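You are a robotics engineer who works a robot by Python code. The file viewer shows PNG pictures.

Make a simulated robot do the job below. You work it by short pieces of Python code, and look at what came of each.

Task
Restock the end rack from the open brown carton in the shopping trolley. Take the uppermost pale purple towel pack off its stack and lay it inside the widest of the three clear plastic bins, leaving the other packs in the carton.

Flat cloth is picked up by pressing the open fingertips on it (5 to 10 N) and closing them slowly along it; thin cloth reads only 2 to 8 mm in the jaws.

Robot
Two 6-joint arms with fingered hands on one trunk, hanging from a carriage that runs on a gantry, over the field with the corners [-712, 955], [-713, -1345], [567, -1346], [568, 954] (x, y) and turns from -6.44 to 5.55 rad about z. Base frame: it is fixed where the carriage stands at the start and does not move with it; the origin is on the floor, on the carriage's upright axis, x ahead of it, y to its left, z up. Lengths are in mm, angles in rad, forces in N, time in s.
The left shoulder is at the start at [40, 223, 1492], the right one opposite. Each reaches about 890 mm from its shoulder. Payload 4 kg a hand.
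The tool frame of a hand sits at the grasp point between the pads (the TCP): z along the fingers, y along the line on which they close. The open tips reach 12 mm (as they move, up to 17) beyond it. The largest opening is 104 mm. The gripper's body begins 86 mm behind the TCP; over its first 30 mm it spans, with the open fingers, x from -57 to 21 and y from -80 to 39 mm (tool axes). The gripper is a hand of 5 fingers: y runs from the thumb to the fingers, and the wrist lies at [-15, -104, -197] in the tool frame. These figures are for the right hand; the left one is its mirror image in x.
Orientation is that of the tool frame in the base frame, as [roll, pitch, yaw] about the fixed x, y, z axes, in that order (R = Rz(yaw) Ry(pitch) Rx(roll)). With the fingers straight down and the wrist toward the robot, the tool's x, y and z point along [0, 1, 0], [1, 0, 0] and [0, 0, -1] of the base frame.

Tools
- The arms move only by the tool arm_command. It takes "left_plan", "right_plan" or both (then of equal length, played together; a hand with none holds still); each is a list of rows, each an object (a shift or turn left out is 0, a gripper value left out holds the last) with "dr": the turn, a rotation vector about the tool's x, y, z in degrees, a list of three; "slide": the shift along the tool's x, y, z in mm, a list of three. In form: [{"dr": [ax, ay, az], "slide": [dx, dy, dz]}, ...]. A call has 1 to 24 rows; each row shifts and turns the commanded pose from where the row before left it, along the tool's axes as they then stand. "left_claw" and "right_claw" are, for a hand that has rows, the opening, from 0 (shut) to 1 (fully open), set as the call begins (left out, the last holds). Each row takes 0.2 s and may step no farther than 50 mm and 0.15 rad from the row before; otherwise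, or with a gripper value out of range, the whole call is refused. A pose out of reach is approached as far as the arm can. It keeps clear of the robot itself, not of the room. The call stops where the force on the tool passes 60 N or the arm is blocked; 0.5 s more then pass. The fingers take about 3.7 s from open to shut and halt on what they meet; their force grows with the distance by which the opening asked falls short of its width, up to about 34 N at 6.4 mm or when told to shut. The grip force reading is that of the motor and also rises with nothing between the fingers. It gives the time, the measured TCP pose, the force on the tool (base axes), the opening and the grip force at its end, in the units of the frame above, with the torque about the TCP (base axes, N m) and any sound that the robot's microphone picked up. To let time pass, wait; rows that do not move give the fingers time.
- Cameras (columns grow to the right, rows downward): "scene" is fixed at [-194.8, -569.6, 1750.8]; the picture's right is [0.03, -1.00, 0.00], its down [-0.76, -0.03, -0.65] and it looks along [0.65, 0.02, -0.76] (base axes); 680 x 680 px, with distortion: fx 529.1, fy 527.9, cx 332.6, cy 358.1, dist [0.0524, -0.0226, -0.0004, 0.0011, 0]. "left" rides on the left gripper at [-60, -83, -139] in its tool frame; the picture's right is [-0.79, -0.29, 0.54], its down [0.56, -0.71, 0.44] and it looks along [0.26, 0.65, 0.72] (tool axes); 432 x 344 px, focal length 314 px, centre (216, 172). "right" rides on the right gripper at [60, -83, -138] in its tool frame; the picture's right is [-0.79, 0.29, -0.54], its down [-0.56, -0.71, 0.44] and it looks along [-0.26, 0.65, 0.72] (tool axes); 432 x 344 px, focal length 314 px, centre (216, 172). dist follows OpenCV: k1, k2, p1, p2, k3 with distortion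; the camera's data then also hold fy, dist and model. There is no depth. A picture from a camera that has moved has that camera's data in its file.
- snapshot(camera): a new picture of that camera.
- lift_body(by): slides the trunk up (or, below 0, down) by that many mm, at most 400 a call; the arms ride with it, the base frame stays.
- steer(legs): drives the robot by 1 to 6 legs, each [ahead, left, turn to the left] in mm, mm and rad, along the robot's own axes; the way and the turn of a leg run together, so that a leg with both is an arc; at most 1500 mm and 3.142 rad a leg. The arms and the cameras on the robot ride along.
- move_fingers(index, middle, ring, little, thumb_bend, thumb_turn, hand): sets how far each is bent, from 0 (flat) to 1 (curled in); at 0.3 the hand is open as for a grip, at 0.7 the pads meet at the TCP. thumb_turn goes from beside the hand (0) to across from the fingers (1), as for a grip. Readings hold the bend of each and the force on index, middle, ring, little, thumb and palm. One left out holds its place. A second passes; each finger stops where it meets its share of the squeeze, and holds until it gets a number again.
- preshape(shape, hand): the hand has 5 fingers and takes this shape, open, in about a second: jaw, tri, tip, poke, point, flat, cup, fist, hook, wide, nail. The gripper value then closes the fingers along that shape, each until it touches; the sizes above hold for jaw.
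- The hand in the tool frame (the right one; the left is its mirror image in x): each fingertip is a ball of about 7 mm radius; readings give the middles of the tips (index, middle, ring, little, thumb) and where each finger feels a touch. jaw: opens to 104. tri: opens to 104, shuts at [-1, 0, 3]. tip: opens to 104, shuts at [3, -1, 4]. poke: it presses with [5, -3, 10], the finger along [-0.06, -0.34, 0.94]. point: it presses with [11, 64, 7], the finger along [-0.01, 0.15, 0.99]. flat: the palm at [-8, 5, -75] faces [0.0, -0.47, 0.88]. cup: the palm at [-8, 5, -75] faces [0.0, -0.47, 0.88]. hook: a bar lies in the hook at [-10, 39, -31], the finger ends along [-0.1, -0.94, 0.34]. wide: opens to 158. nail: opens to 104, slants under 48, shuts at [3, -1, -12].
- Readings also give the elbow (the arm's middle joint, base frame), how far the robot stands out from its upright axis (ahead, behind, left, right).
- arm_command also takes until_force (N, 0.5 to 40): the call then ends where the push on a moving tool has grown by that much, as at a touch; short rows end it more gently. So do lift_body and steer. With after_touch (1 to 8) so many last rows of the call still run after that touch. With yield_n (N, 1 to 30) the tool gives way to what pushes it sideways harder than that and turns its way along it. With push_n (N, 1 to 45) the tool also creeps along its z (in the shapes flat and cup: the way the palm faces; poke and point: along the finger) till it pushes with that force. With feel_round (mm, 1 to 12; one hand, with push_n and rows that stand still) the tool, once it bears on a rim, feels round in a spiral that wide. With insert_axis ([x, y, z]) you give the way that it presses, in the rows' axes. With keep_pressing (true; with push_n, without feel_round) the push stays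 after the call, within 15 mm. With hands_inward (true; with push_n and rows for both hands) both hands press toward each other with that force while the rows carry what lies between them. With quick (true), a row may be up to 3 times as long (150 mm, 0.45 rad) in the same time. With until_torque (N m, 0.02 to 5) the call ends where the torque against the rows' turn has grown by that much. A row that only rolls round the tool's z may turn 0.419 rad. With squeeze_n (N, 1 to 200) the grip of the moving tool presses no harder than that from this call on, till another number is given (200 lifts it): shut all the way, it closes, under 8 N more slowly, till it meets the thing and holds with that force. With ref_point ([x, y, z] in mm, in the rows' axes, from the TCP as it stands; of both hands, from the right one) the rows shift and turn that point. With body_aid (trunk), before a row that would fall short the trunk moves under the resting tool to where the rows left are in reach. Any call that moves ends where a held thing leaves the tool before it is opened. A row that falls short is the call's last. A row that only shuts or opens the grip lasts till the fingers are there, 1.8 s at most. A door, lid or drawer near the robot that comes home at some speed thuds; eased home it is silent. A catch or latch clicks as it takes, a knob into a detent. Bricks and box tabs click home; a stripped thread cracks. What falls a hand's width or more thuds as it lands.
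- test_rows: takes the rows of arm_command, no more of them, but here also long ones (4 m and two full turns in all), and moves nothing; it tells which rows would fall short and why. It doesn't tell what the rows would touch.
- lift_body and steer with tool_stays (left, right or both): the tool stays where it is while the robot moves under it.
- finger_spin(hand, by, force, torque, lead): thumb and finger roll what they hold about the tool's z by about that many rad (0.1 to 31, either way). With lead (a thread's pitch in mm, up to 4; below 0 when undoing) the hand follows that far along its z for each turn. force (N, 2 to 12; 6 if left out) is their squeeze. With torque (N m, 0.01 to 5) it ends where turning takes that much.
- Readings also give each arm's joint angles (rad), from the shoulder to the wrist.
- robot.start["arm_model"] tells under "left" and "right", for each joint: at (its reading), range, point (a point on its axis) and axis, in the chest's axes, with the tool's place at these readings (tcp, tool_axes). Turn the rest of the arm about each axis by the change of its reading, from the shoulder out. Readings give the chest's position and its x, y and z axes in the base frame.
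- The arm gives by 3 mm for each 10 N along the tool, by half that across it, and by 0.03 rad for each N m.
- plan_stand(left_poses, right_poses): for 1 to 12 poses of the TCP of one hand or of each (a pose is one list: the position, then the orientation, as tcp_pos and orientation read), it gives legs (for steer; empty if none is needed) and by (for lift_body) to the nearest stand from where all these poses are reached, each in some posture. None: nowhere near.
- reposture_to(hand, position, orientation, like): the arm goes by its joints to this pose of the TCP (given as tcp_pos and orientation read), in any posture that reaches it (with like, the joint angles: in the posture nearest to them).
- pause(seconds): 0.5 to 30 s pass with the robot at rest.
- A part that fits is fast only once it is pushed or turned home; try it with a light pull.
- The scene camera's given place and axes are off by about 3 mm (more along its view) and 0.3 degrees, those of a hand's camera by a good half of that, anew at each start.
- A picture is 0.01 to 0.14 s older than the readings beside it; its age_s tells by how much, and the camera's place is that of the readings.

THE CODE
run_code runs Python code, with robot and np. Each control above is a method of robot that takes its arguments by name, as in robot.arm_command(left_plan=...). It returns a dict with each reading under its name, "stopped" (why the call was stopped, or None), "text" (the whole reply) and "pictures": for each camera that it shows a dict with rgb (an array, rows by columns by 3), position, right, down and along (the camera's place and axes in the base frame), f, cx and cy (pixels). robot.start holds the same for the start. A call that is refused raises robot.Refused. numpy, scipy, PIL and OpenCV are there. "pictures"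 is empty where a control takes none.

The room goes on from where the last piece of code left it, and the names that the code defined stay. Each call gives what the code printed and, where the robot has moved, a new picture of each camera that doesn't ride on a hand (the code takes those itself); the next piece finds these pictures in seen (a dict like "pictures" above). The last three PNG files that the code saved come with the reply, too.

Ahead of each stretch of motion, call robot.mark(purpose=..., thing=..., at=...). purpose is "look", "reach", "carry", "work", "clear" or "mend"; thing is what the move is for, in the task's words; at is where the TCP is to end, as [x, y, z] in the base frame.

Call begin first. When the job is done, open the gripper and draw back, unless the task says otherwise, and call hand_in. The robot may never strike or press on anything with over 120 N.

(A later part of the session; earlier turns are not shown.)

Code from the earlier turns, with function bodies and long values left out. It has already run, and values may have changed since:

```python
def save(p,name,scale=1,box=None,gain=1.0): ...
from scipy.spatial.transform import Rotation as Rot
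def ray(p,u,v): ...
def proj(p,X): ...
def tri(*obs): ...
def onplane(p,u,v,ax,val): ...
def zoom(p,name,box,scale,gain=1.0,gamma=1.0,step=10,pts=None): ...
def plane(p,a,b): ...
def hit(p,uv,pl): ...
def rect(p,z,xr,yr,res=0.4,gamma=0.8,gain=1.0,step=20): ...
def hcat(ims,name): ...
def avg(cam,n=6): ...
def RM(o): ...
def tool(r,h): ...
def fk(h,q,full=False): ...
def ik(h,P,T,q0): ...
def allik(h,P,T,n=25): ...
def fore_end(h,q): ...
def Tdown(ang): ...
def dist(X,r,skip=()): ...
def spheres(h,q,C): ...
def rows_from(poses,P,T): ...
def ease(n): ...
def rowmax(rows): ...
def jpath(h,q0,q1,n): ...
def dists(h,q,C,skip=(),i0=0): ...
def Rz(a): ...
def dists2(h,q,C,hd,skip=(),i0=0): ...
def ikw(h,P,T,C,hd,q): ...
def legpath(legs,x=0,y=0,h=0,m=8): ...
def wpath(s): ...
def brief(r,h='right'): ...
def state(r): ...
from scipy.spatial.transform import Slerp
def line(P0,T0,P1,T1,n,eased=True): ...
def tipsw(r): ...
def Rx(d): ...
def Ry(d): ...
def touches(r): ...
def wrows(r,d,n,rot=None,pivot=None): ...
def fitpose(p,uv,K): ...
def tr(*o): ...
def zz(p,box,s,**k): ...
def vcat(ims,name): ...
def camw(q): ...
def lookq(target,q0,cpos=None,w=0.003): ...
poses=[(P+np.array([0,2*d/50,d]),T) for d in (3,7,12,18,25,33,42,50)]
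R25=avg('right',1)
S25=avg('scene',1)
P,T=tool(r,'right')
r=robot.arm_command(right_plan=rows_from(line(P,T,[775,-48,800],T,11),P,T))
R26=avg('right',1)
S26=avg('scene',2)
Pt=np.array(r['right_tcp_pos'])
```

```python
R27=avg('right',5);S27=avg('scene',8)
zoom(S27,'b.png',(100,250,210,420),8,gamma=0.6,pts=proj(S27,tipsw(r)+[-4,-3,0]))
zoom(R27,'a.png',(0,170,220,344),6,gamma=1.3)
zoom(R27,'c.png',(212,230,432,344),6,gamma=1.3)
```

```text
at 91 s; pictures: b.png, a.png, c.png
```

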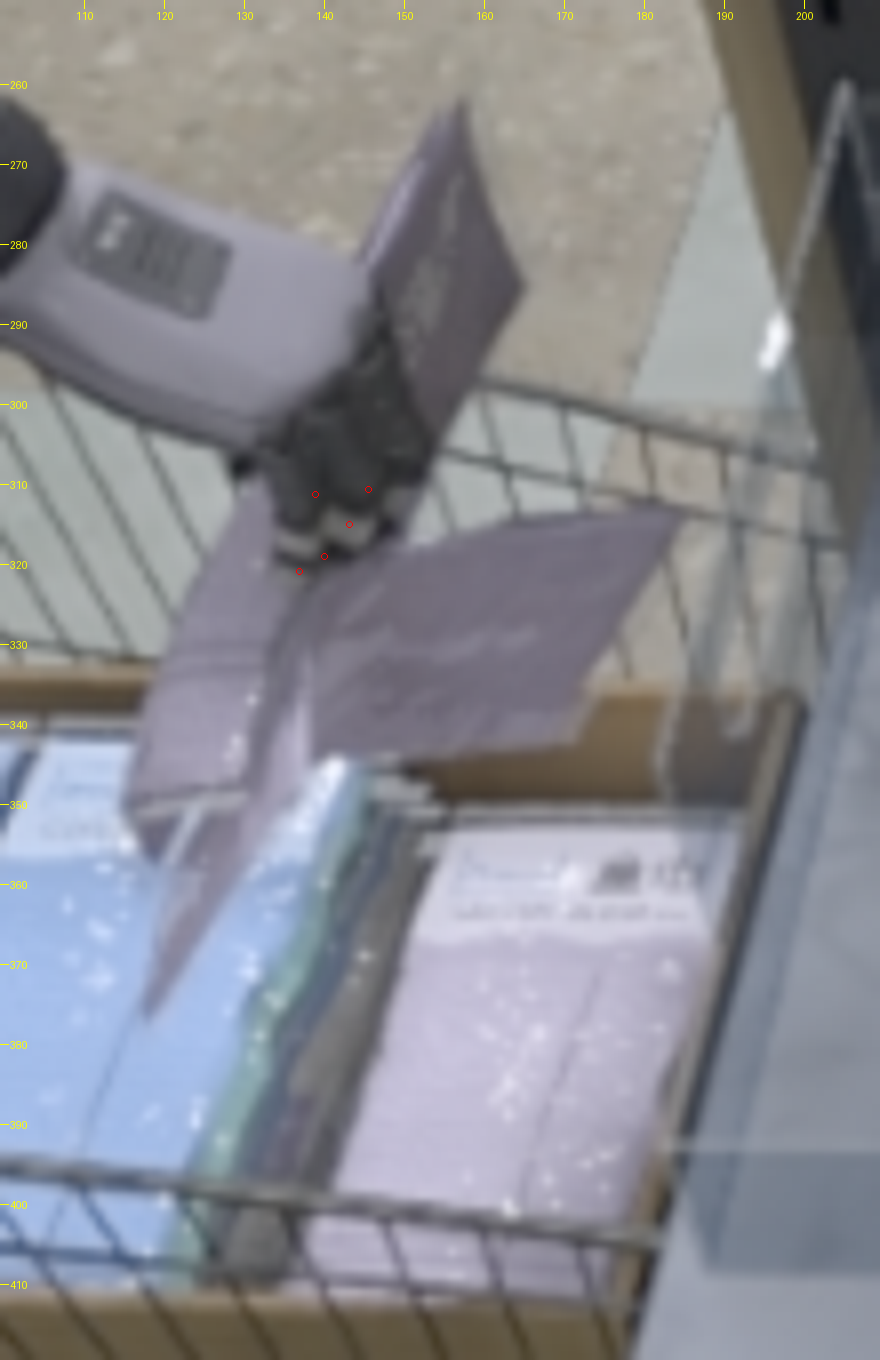

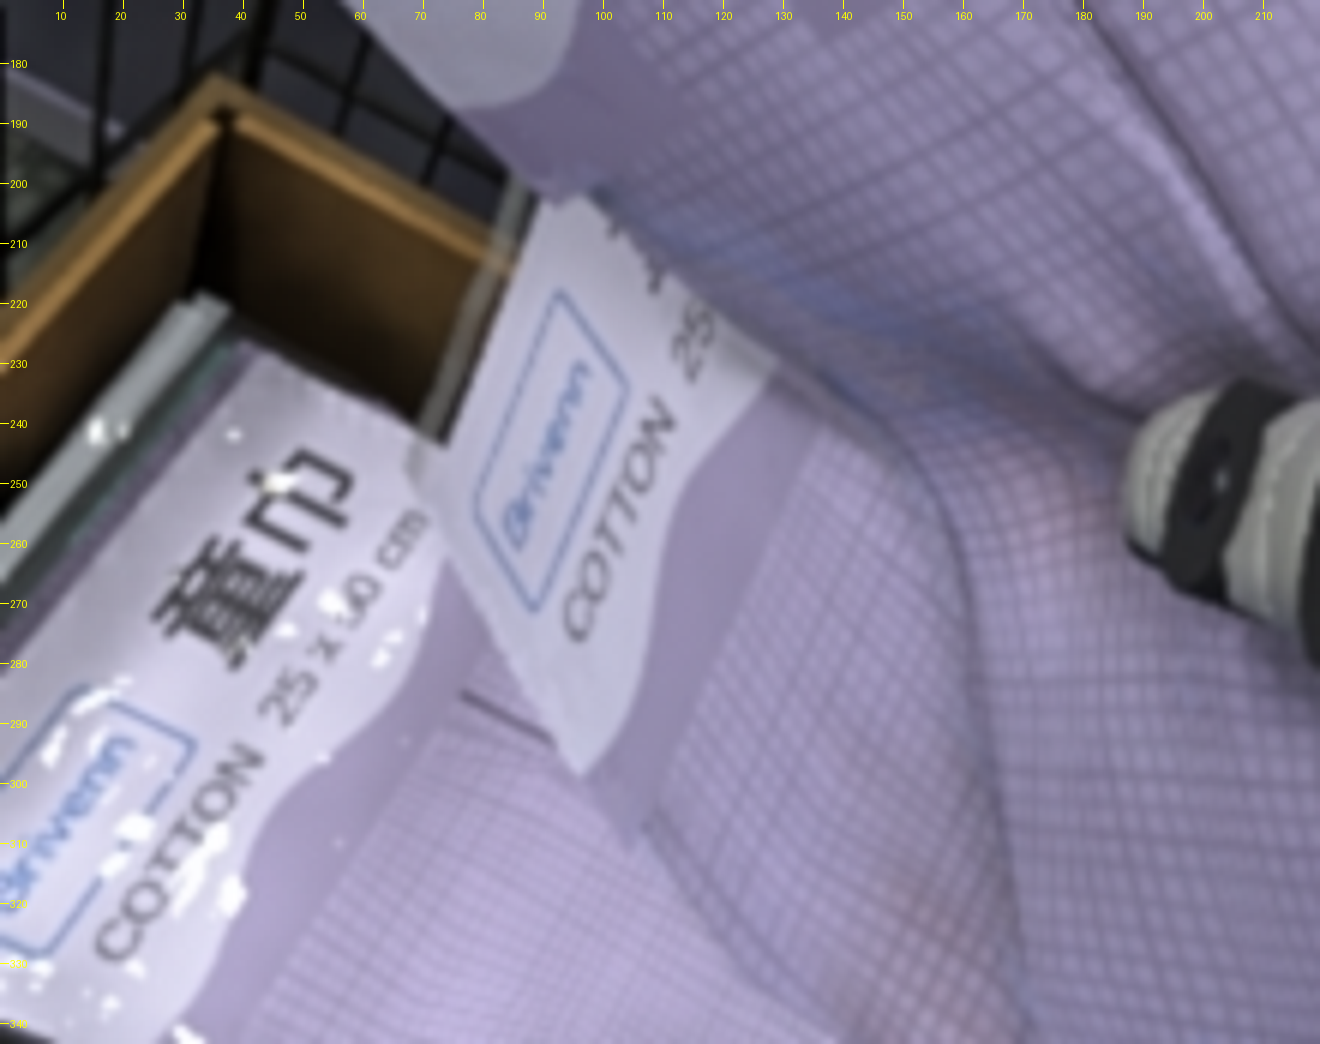

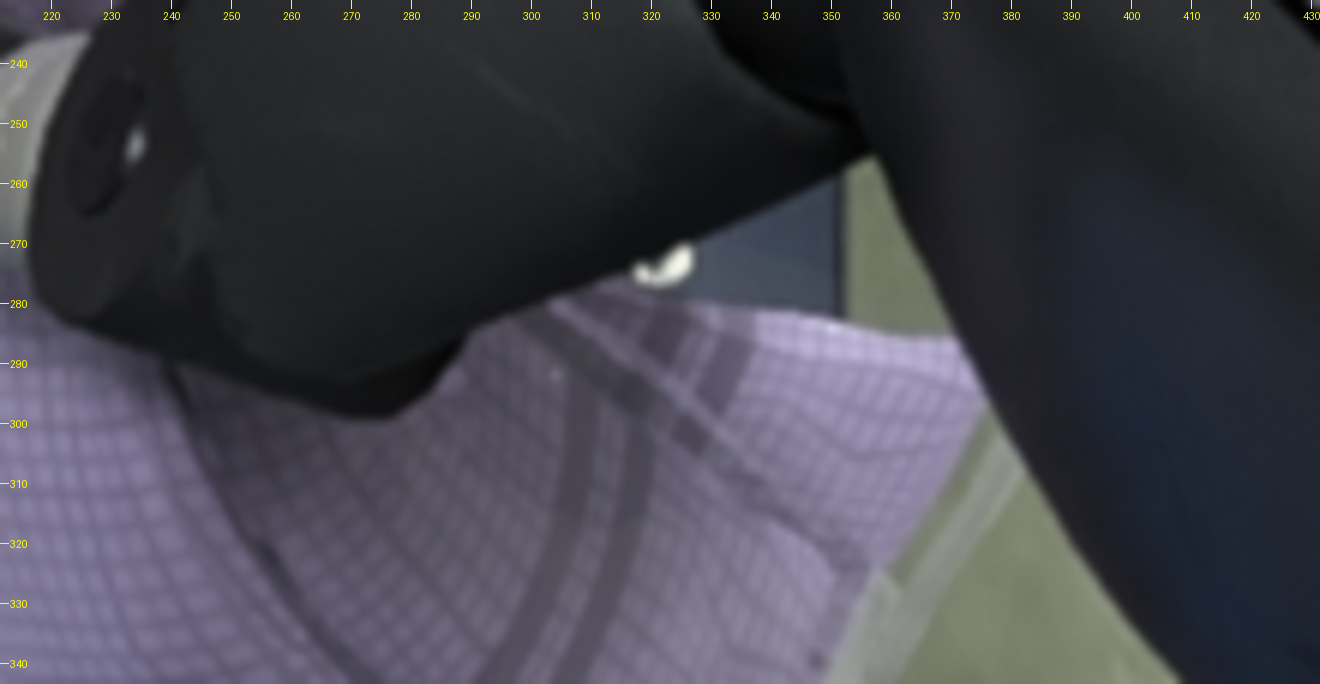

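```python
robot.mark(purpose='mend',thing='second pale purple towel pack, back onto its stack',at=[792,8,690])
P,T=tool(r,'right')
def curve(pts,T0,T1,n):
    from scipy.interpolate import PchipInterpolator
    pts=np.array(pts,float);d=np.r_[0,np.cumsum(np.linalg.norm(np.diff(pts,axis=0),axis=1))];f=PchipInterpolator(d/d[-1],pts)
    sl=Slerp([0,1],Rot.from_matrix([T0,T1]))
    return [(f(min(s,1)),sl(min(s,1)).as_matrix()) for s in ease(n)]
r=robot.arm_command(right_plan=rows_from(curve([P,[790,5,745],[794,15,712],[792,8,690]],T,T,10),P,T))
brief(r);print(r['text'].split('chest axes')[1])
R28=avg('right',1);S28=avg('scene',2)
zoom(R28,'a.png',(0,0,432,344),3,step=20,gamma=0.9)
zoom(S28,'b.png',(70,270,220,430),8,gamma=0.6)
```

```text
t 93.3 stopped None
  tcp_pos [792.9, 7.6, 690.1]
  orientation [3.135, -0.052, 0.0]
  force [0.1, 0.3, -1.2]
  ft_torque [0.0, 0.0, -0.01]
  grip_width 2.8
  gripper_force 6.9
  bend [0.7, 0.71, 0.71, 0.72, 0.68, 1.0]
  finger forces [0.0, 0.1, 0.0, 0.0, 0.0, 0.1]
  fingertips [[5.4, 7.7, 3.6], [-9.8, 5.3, 3.7], [-26.3, 2.5, 0.7], [-44.1, 3.0, -12.2], [1.8, -8.0, 2.5]]
  joint angles [-0.152, -0.059, 0.0, 1.464, -0.698, -1.504, 1.997]
  base [394.5, 257.5, 0.296] chest [390.8, 260.4, 1302.3]
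: [[0.9571, 0.2898, -0.0001], [-0.2898, 0.9571, 0.0], [0.0001, 0.0, 1.0]]
at 94 s; pictures: scene, a.png, b.png
```

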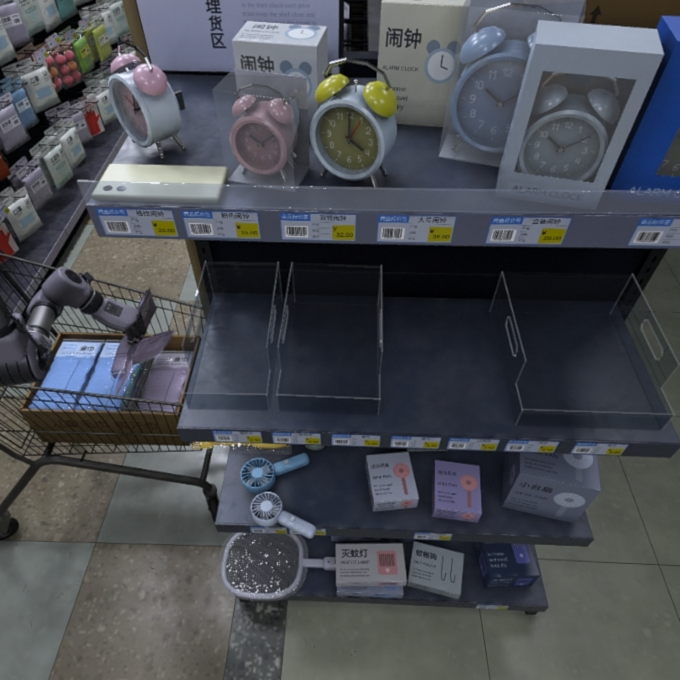

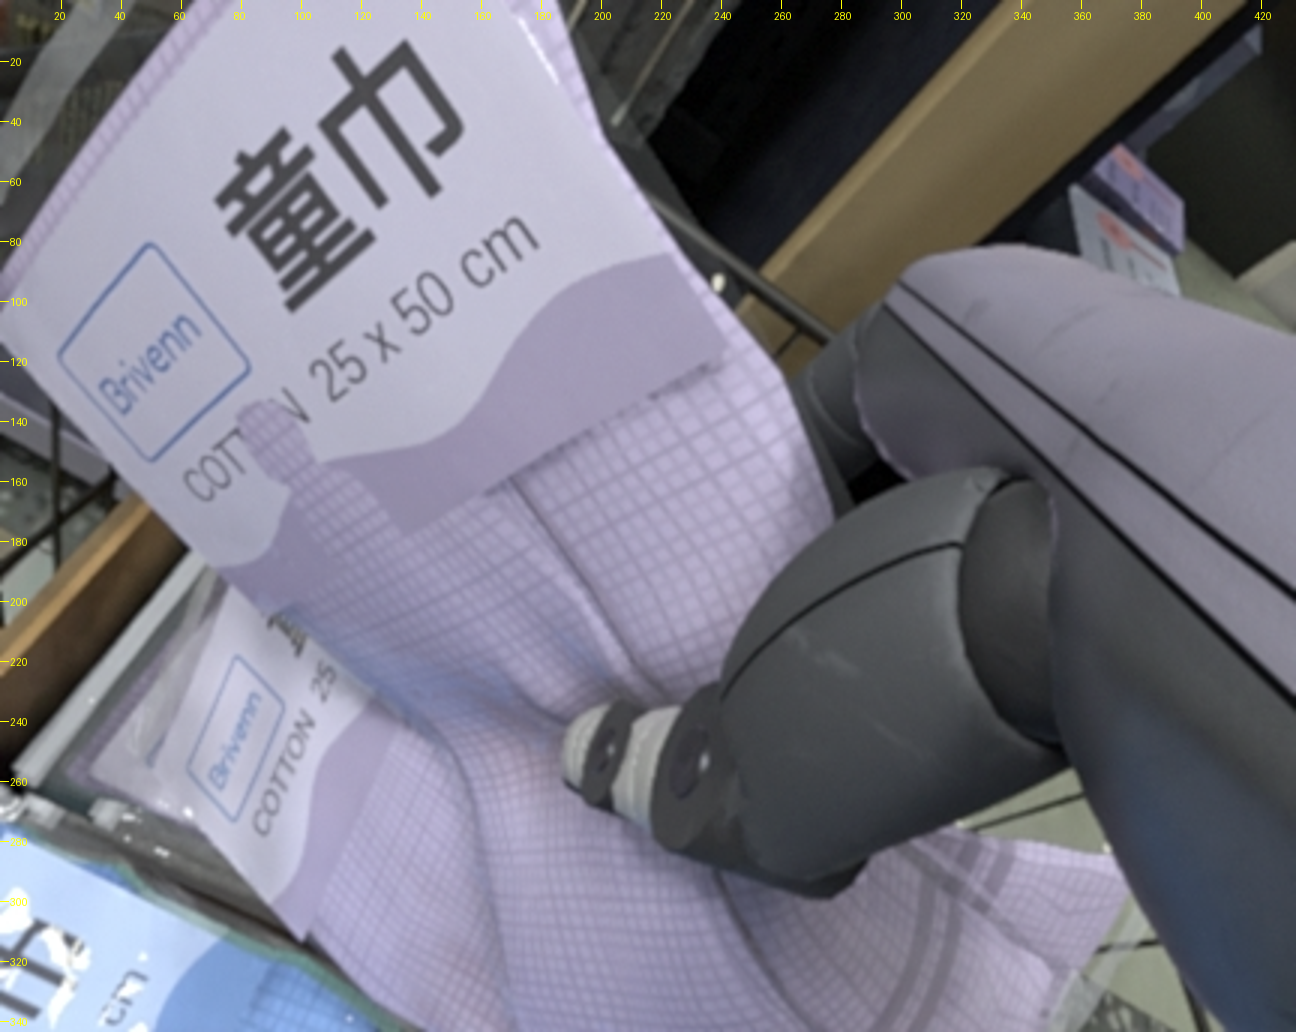

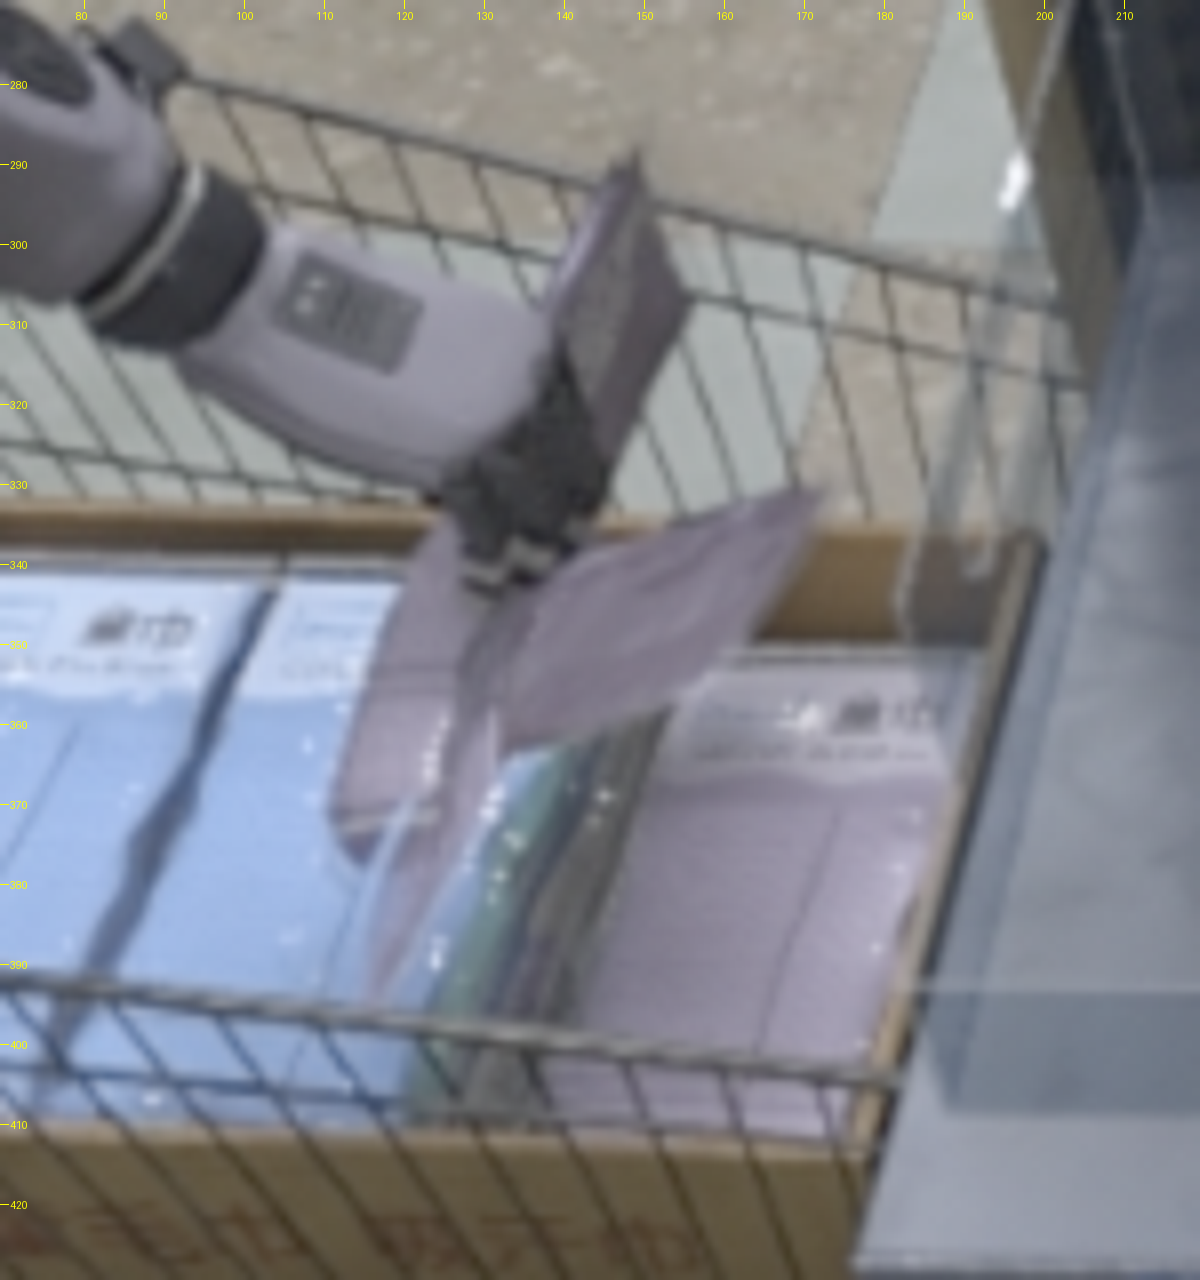

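```python
robot.mark(purpose='mend',thing='second pale purple towel pack, back onto its stack',at=[772,-64,597])
P,T=tool(r,'right')
r=robot.arm_command(right_plan=rows_from(curve([P,[786,-32,664],[778,-54,630],[772,-64,597]],T,T,11),P,T))
brief(r);print(r['text'].split('chest axes')[1])
R29=avg('right',1);S29=avg('scene',2)
zoom(R29,'a.png',(0,0,432,344),3,step=20,gamma=0.9)
zoom(S29,'b.png',(100,310,220,430),10,gamma=0.6)
```

```text
t 96.9 stopped None
  tcp_pos [772.1, -62.5, 595.2]
  orientation [3.135, -0.052, -0.001]
  force [-0.3, -0.3, -0.1]
  ft_torque [-0.01, 0.0, -0.01]
  grip_width 2.9
  gripper_force 6.6
  bend [0.7, 0.71, 0.71, 0.72, 0.68, 1.0]
  finger forces [0.0, 0.1, 0.0, 0.1, 0.1, 0.1]
  fingertips [[5.4, 7.7, 3.6], [-9.8, 5.3, 3.7], [-26.3, 2.5, 0.7], [-44.1, 3.0, -12.2], [1.8, -8.0, 2.5]]
  joint angles [-0.147, 0.077, 0.0, 1.114, -0.602, -1.206, 2.176]
  base [394.5, 257.5, 0.296] chest [390.9, 260.5, 1302.3]
: [[0.9571, 0.2898, 0.0], [-0.2898, 0.9571, 0.0], [0.0, 0.0, 1.0]]
at 98 s; pictures: scene, a.png, b.png
```

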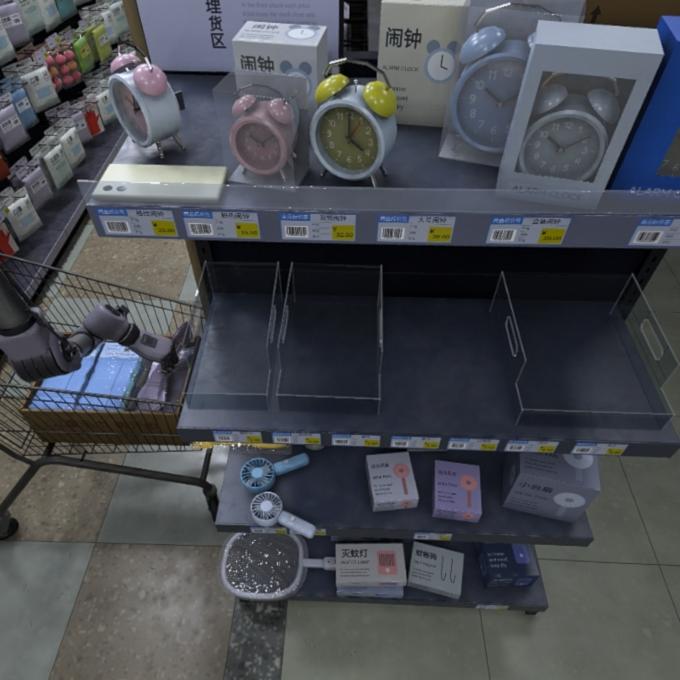

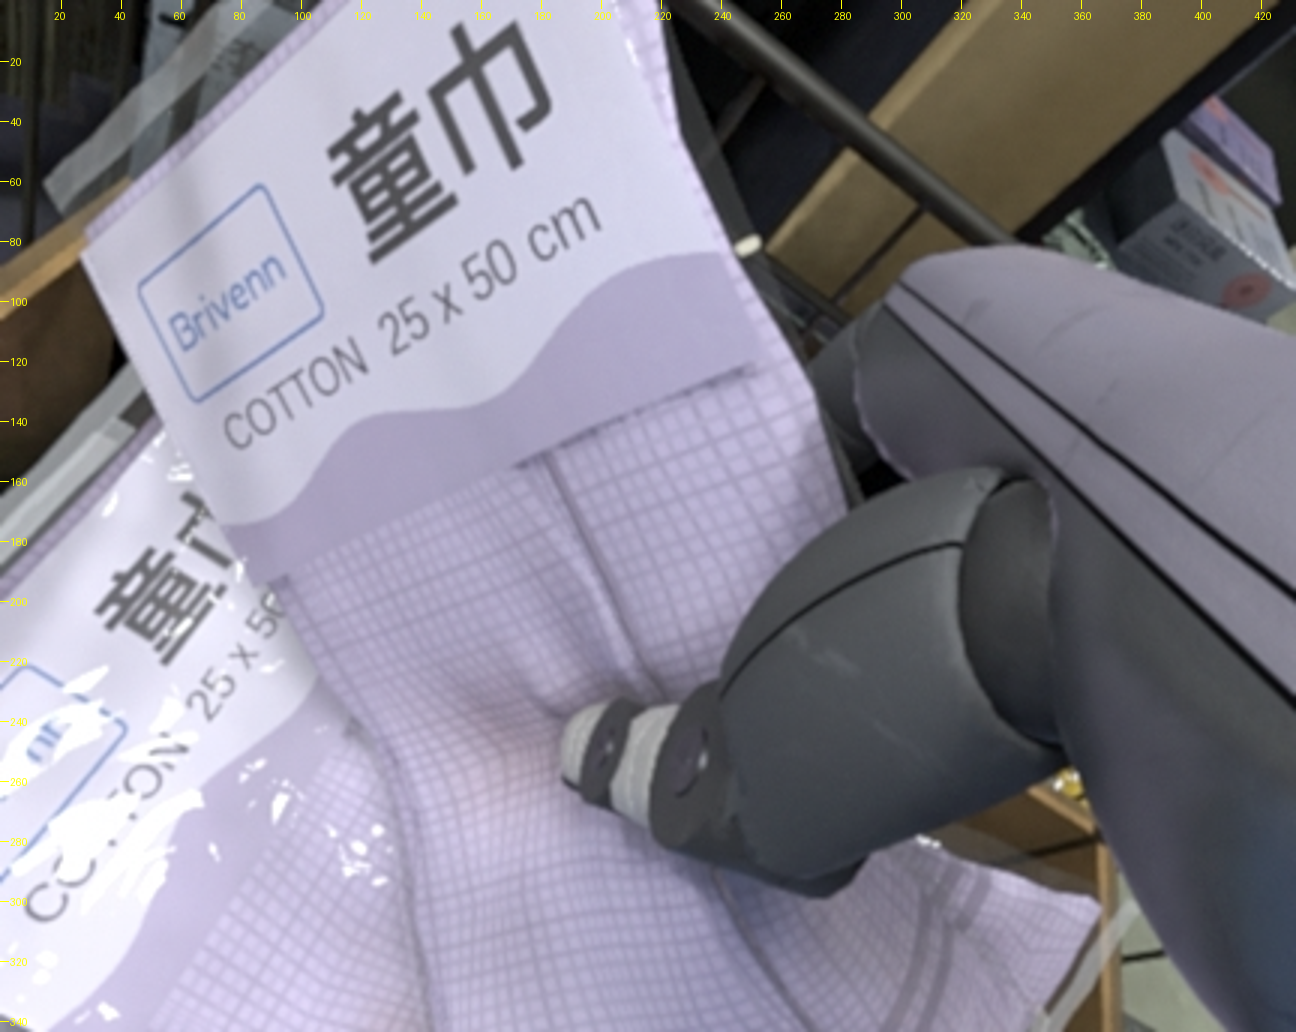

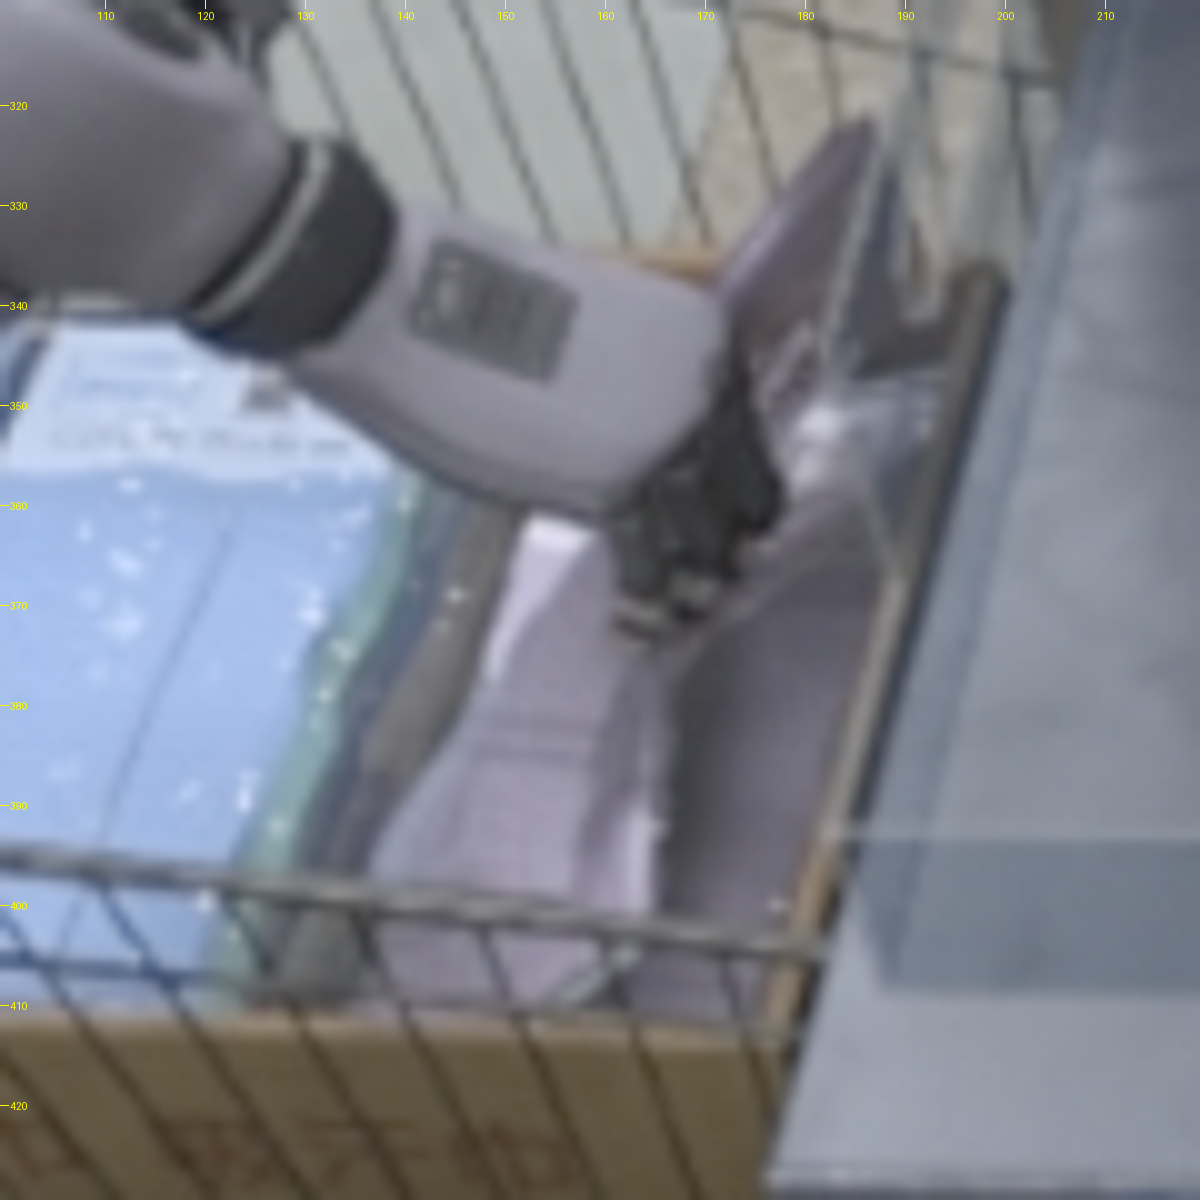

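```python
robot.mark(purpose='mend',thing='second pale purple towel pack, back onto its stack',at=[772,-63,595])
r=robot.move_fingers(middle=0.33,ring=0.33,little=0.33,hand='right')
brief(r);print(r['text'].split('chest axes')[1])
R30=avg('right',1);S30=avg('scene',2)
zoom(R30,'a.png',(0,0,432,344),3,step=20,gamma=0.9)
zoom(S30,'b.png',(100,310,220,430),10,gamma=0.6)
```

```text
t 99.2 stopped None
  tcp_pos [771.9, -62.5, 595.2]
  orientation [3.135, -0.052, -0.001]
  force [0.7, 0.0, -1.3]
  ft_torque [0.06, -0.02, 0.01]
  grip_width 1.4
  gripper_force 0.2
  bend [0.7, 0.61, 0.62, 0.61, 0.68, 1.0]
  finger forces [0.0, 0.0, 0.1, 0.0, 0.0, 0.0]
  fingertips [[5.4, 7.7, 3.6], [-10.0, 16.6, 4.9], [-26.4, 15.4, 4.7], [-47.5, 17.3, -9.3], [1.4, -8.5, 1.8]]
  joint angles [-0.147, 0.077, 0.0, 1.115, -0.602, -1.208, 2.176]
  base [394.5, 257.5, 0.296] chest [390.9, 260.5, 1302.3]
: [[0.9571, 0.2898, 0.0], [-0.2898, 0.9571, 0.0], [0.0, 0.0, 1.0]]
at 100 s; pictures: scene, a.png, b.png
```

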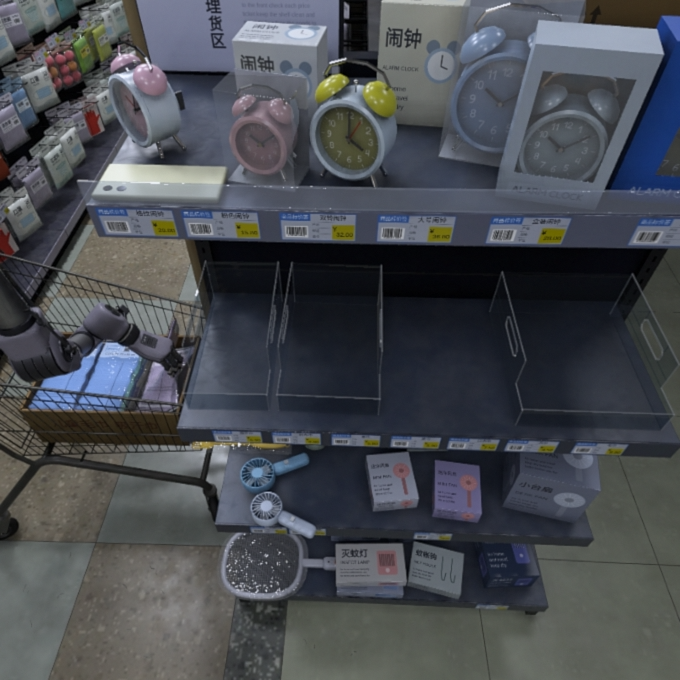

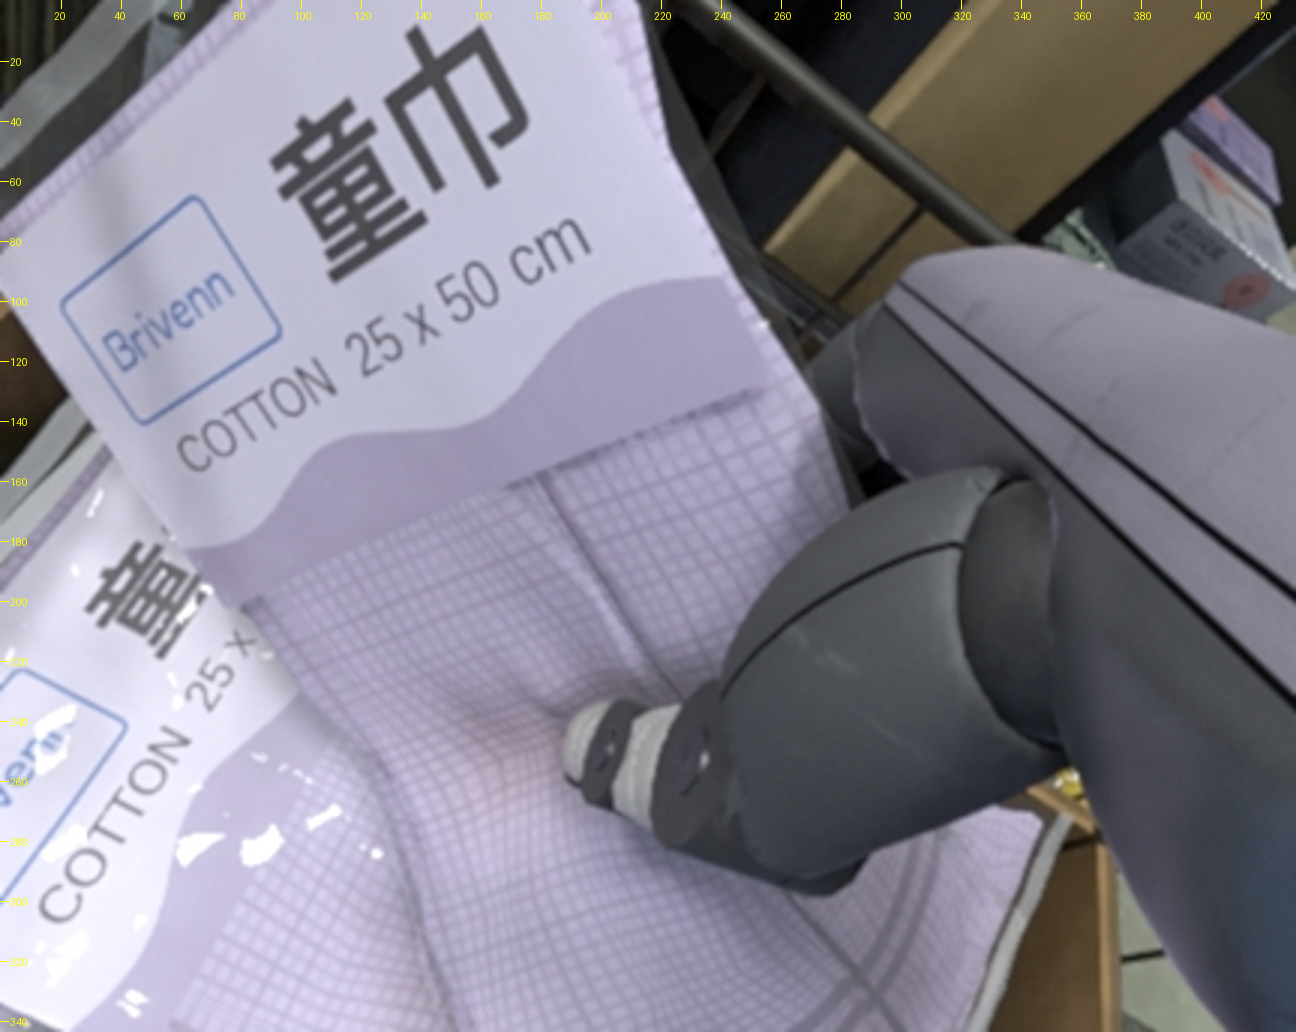

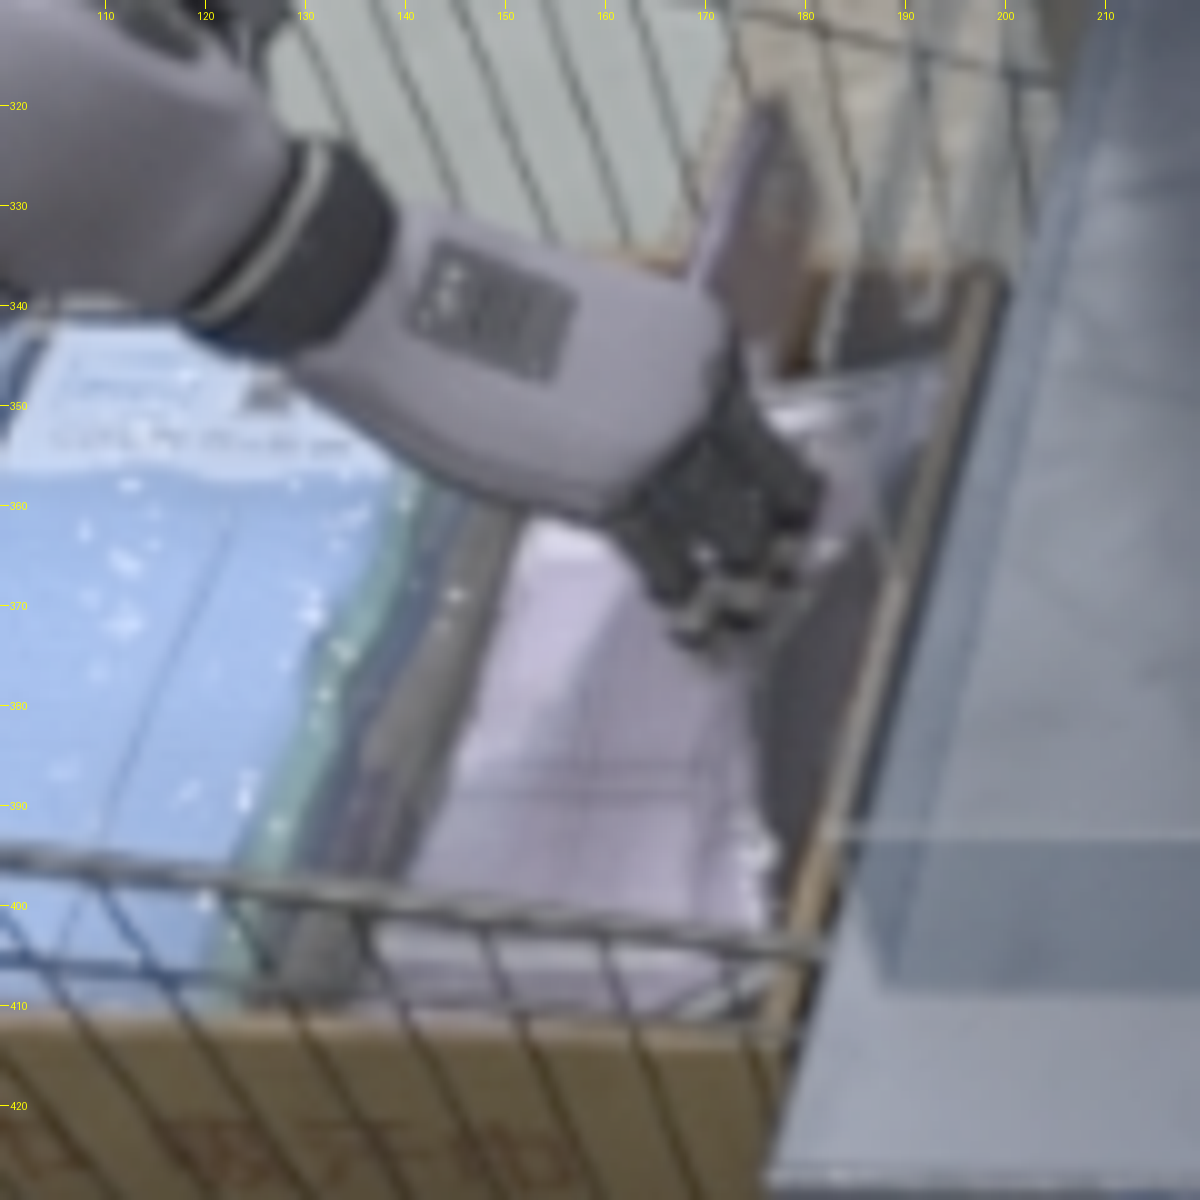

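```python
import time
time.sleep(1.5)
R31=avg('right',2);S31=avg('scene',3)
zoom(R31,'a.png',(0,0,432,344),3,step=20,gamma=0.9)
zoom(S31,'b.png',(100,310,220,430),10,gamma=0.6)
```

```text
at 103 s; pictures: a.png, b.png
```

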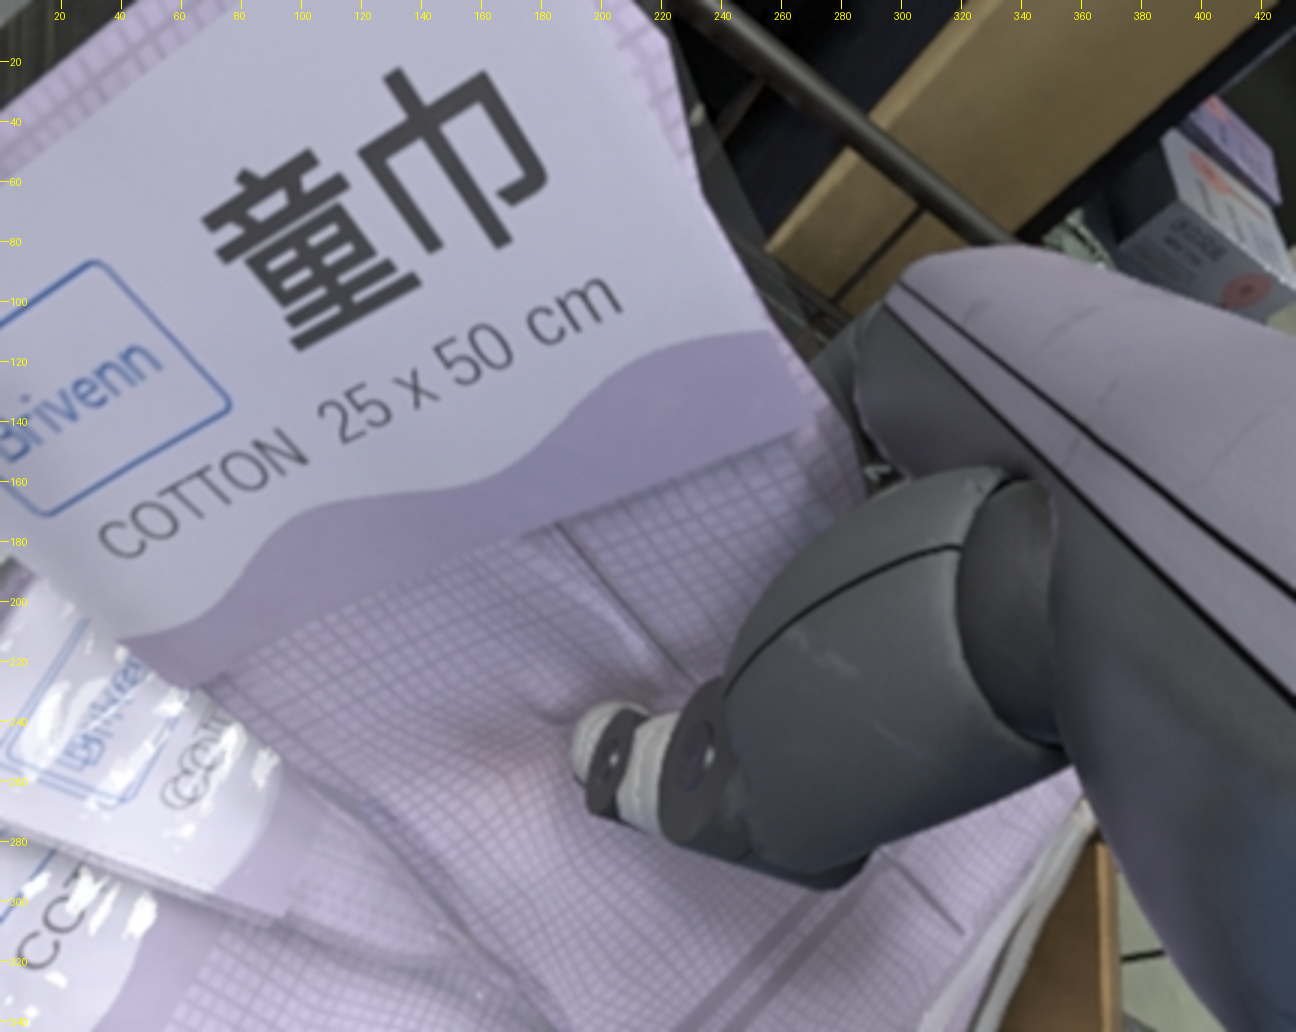

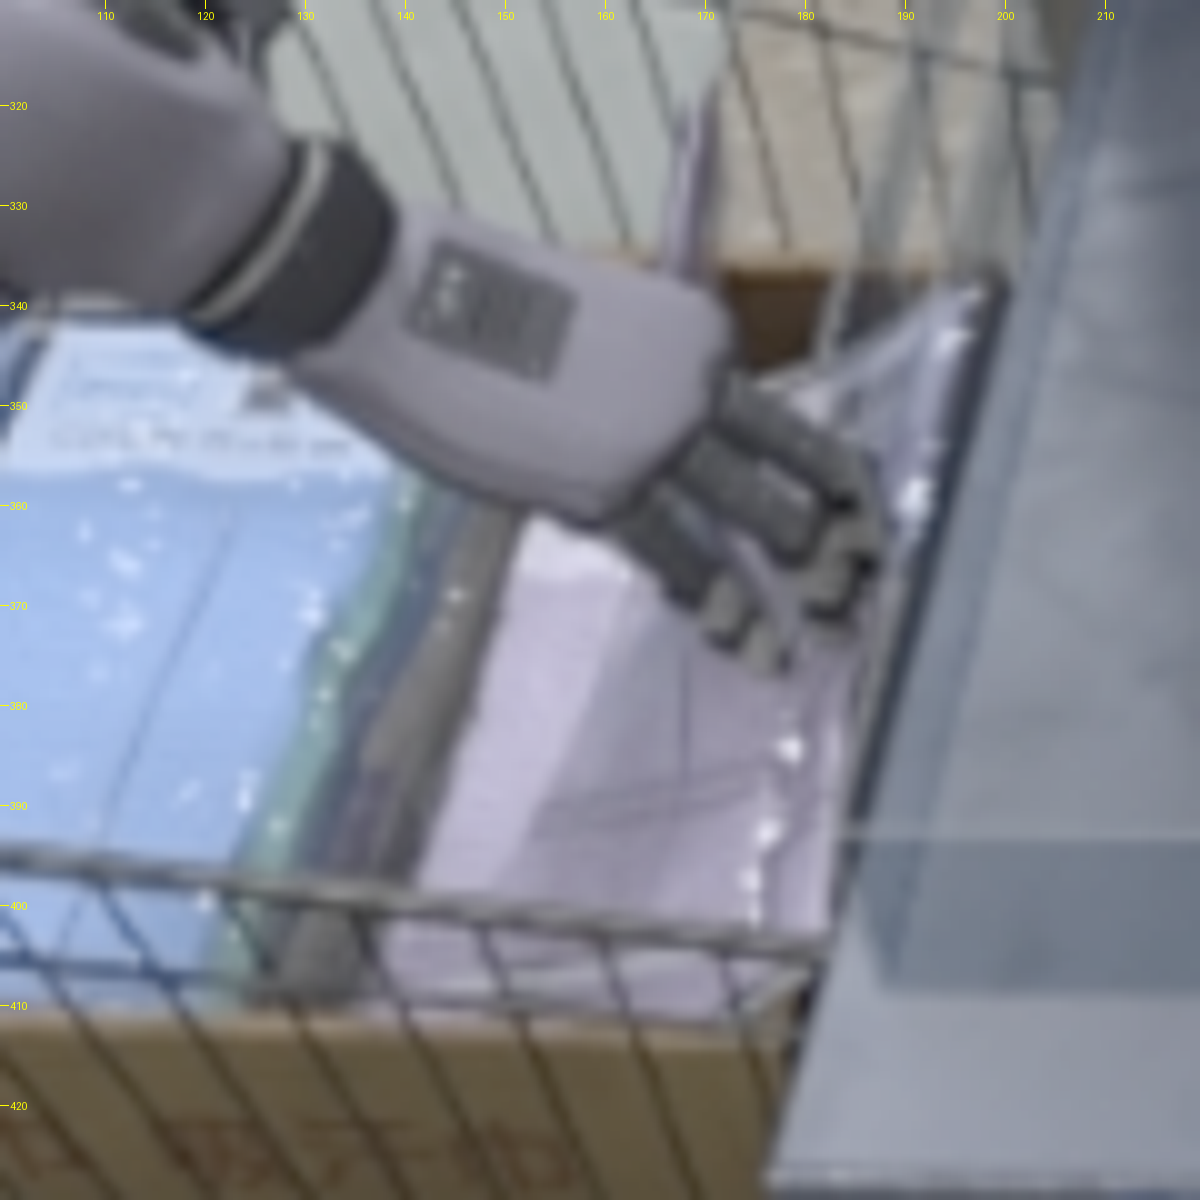

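```python
time.sleep(1.0)
R32=avg('right',3);S32=avg('scene',10)
r=robot.pause(seconds=0.5);brief(r);touches(r)
zoom(R32,'a.png',(0,0,432,344),3,step=20,gamma=0.9)
zoom(S32,'b.png',(135,325,210,420),14,gamma=0.7,pts=proj(S32,tipsw(r)+[-4,-3,0])-.5)
```

```text
t 109.2 stopped None
  tcp_pos [771.9, -62.5, 595.3]
  orientation [3.135, -0.052, -0.001]
  force [0.7, 0.0, -1.2]
  ft_torque [0.02, 0.01, -0.04]
  grip_width 1.1
  gripper_force 0.2
  bend [0.7, 0.33, 0.34, 0.35, 0.69, 1.0]
  finger forces [0.0, 0.0, 0.0, 0.0, 0.0, 0.1]
  fingertips [[6.6, 7.0, 3.6], [-9.9, 55.7, 3.6], [-30.5, 54.1, 1.2], [-54.1, 51.4, -15.6], [-0.2, -6.5, 1.5]]
  joint angles [-0.147, 0.077, 0.0, 1.115, -0.602, -1.208, 2.176]
  base [394.5, 257.5, 0.296] chest [390.9, 260.5, 1302.3]
   idx [778.7 -69.5 592.1] 0.0 
   mid [ 762.1 -118.2  591.6] 0.0 
   ring [ 741.4 -116.6  592.9] 0.0 
   lit [ 717.  -113.7  608.4] 0.0 
   thumb [771.8 -56.  593.7] 0.0
at 109 s; pictures: scene, a.png, b.png
```

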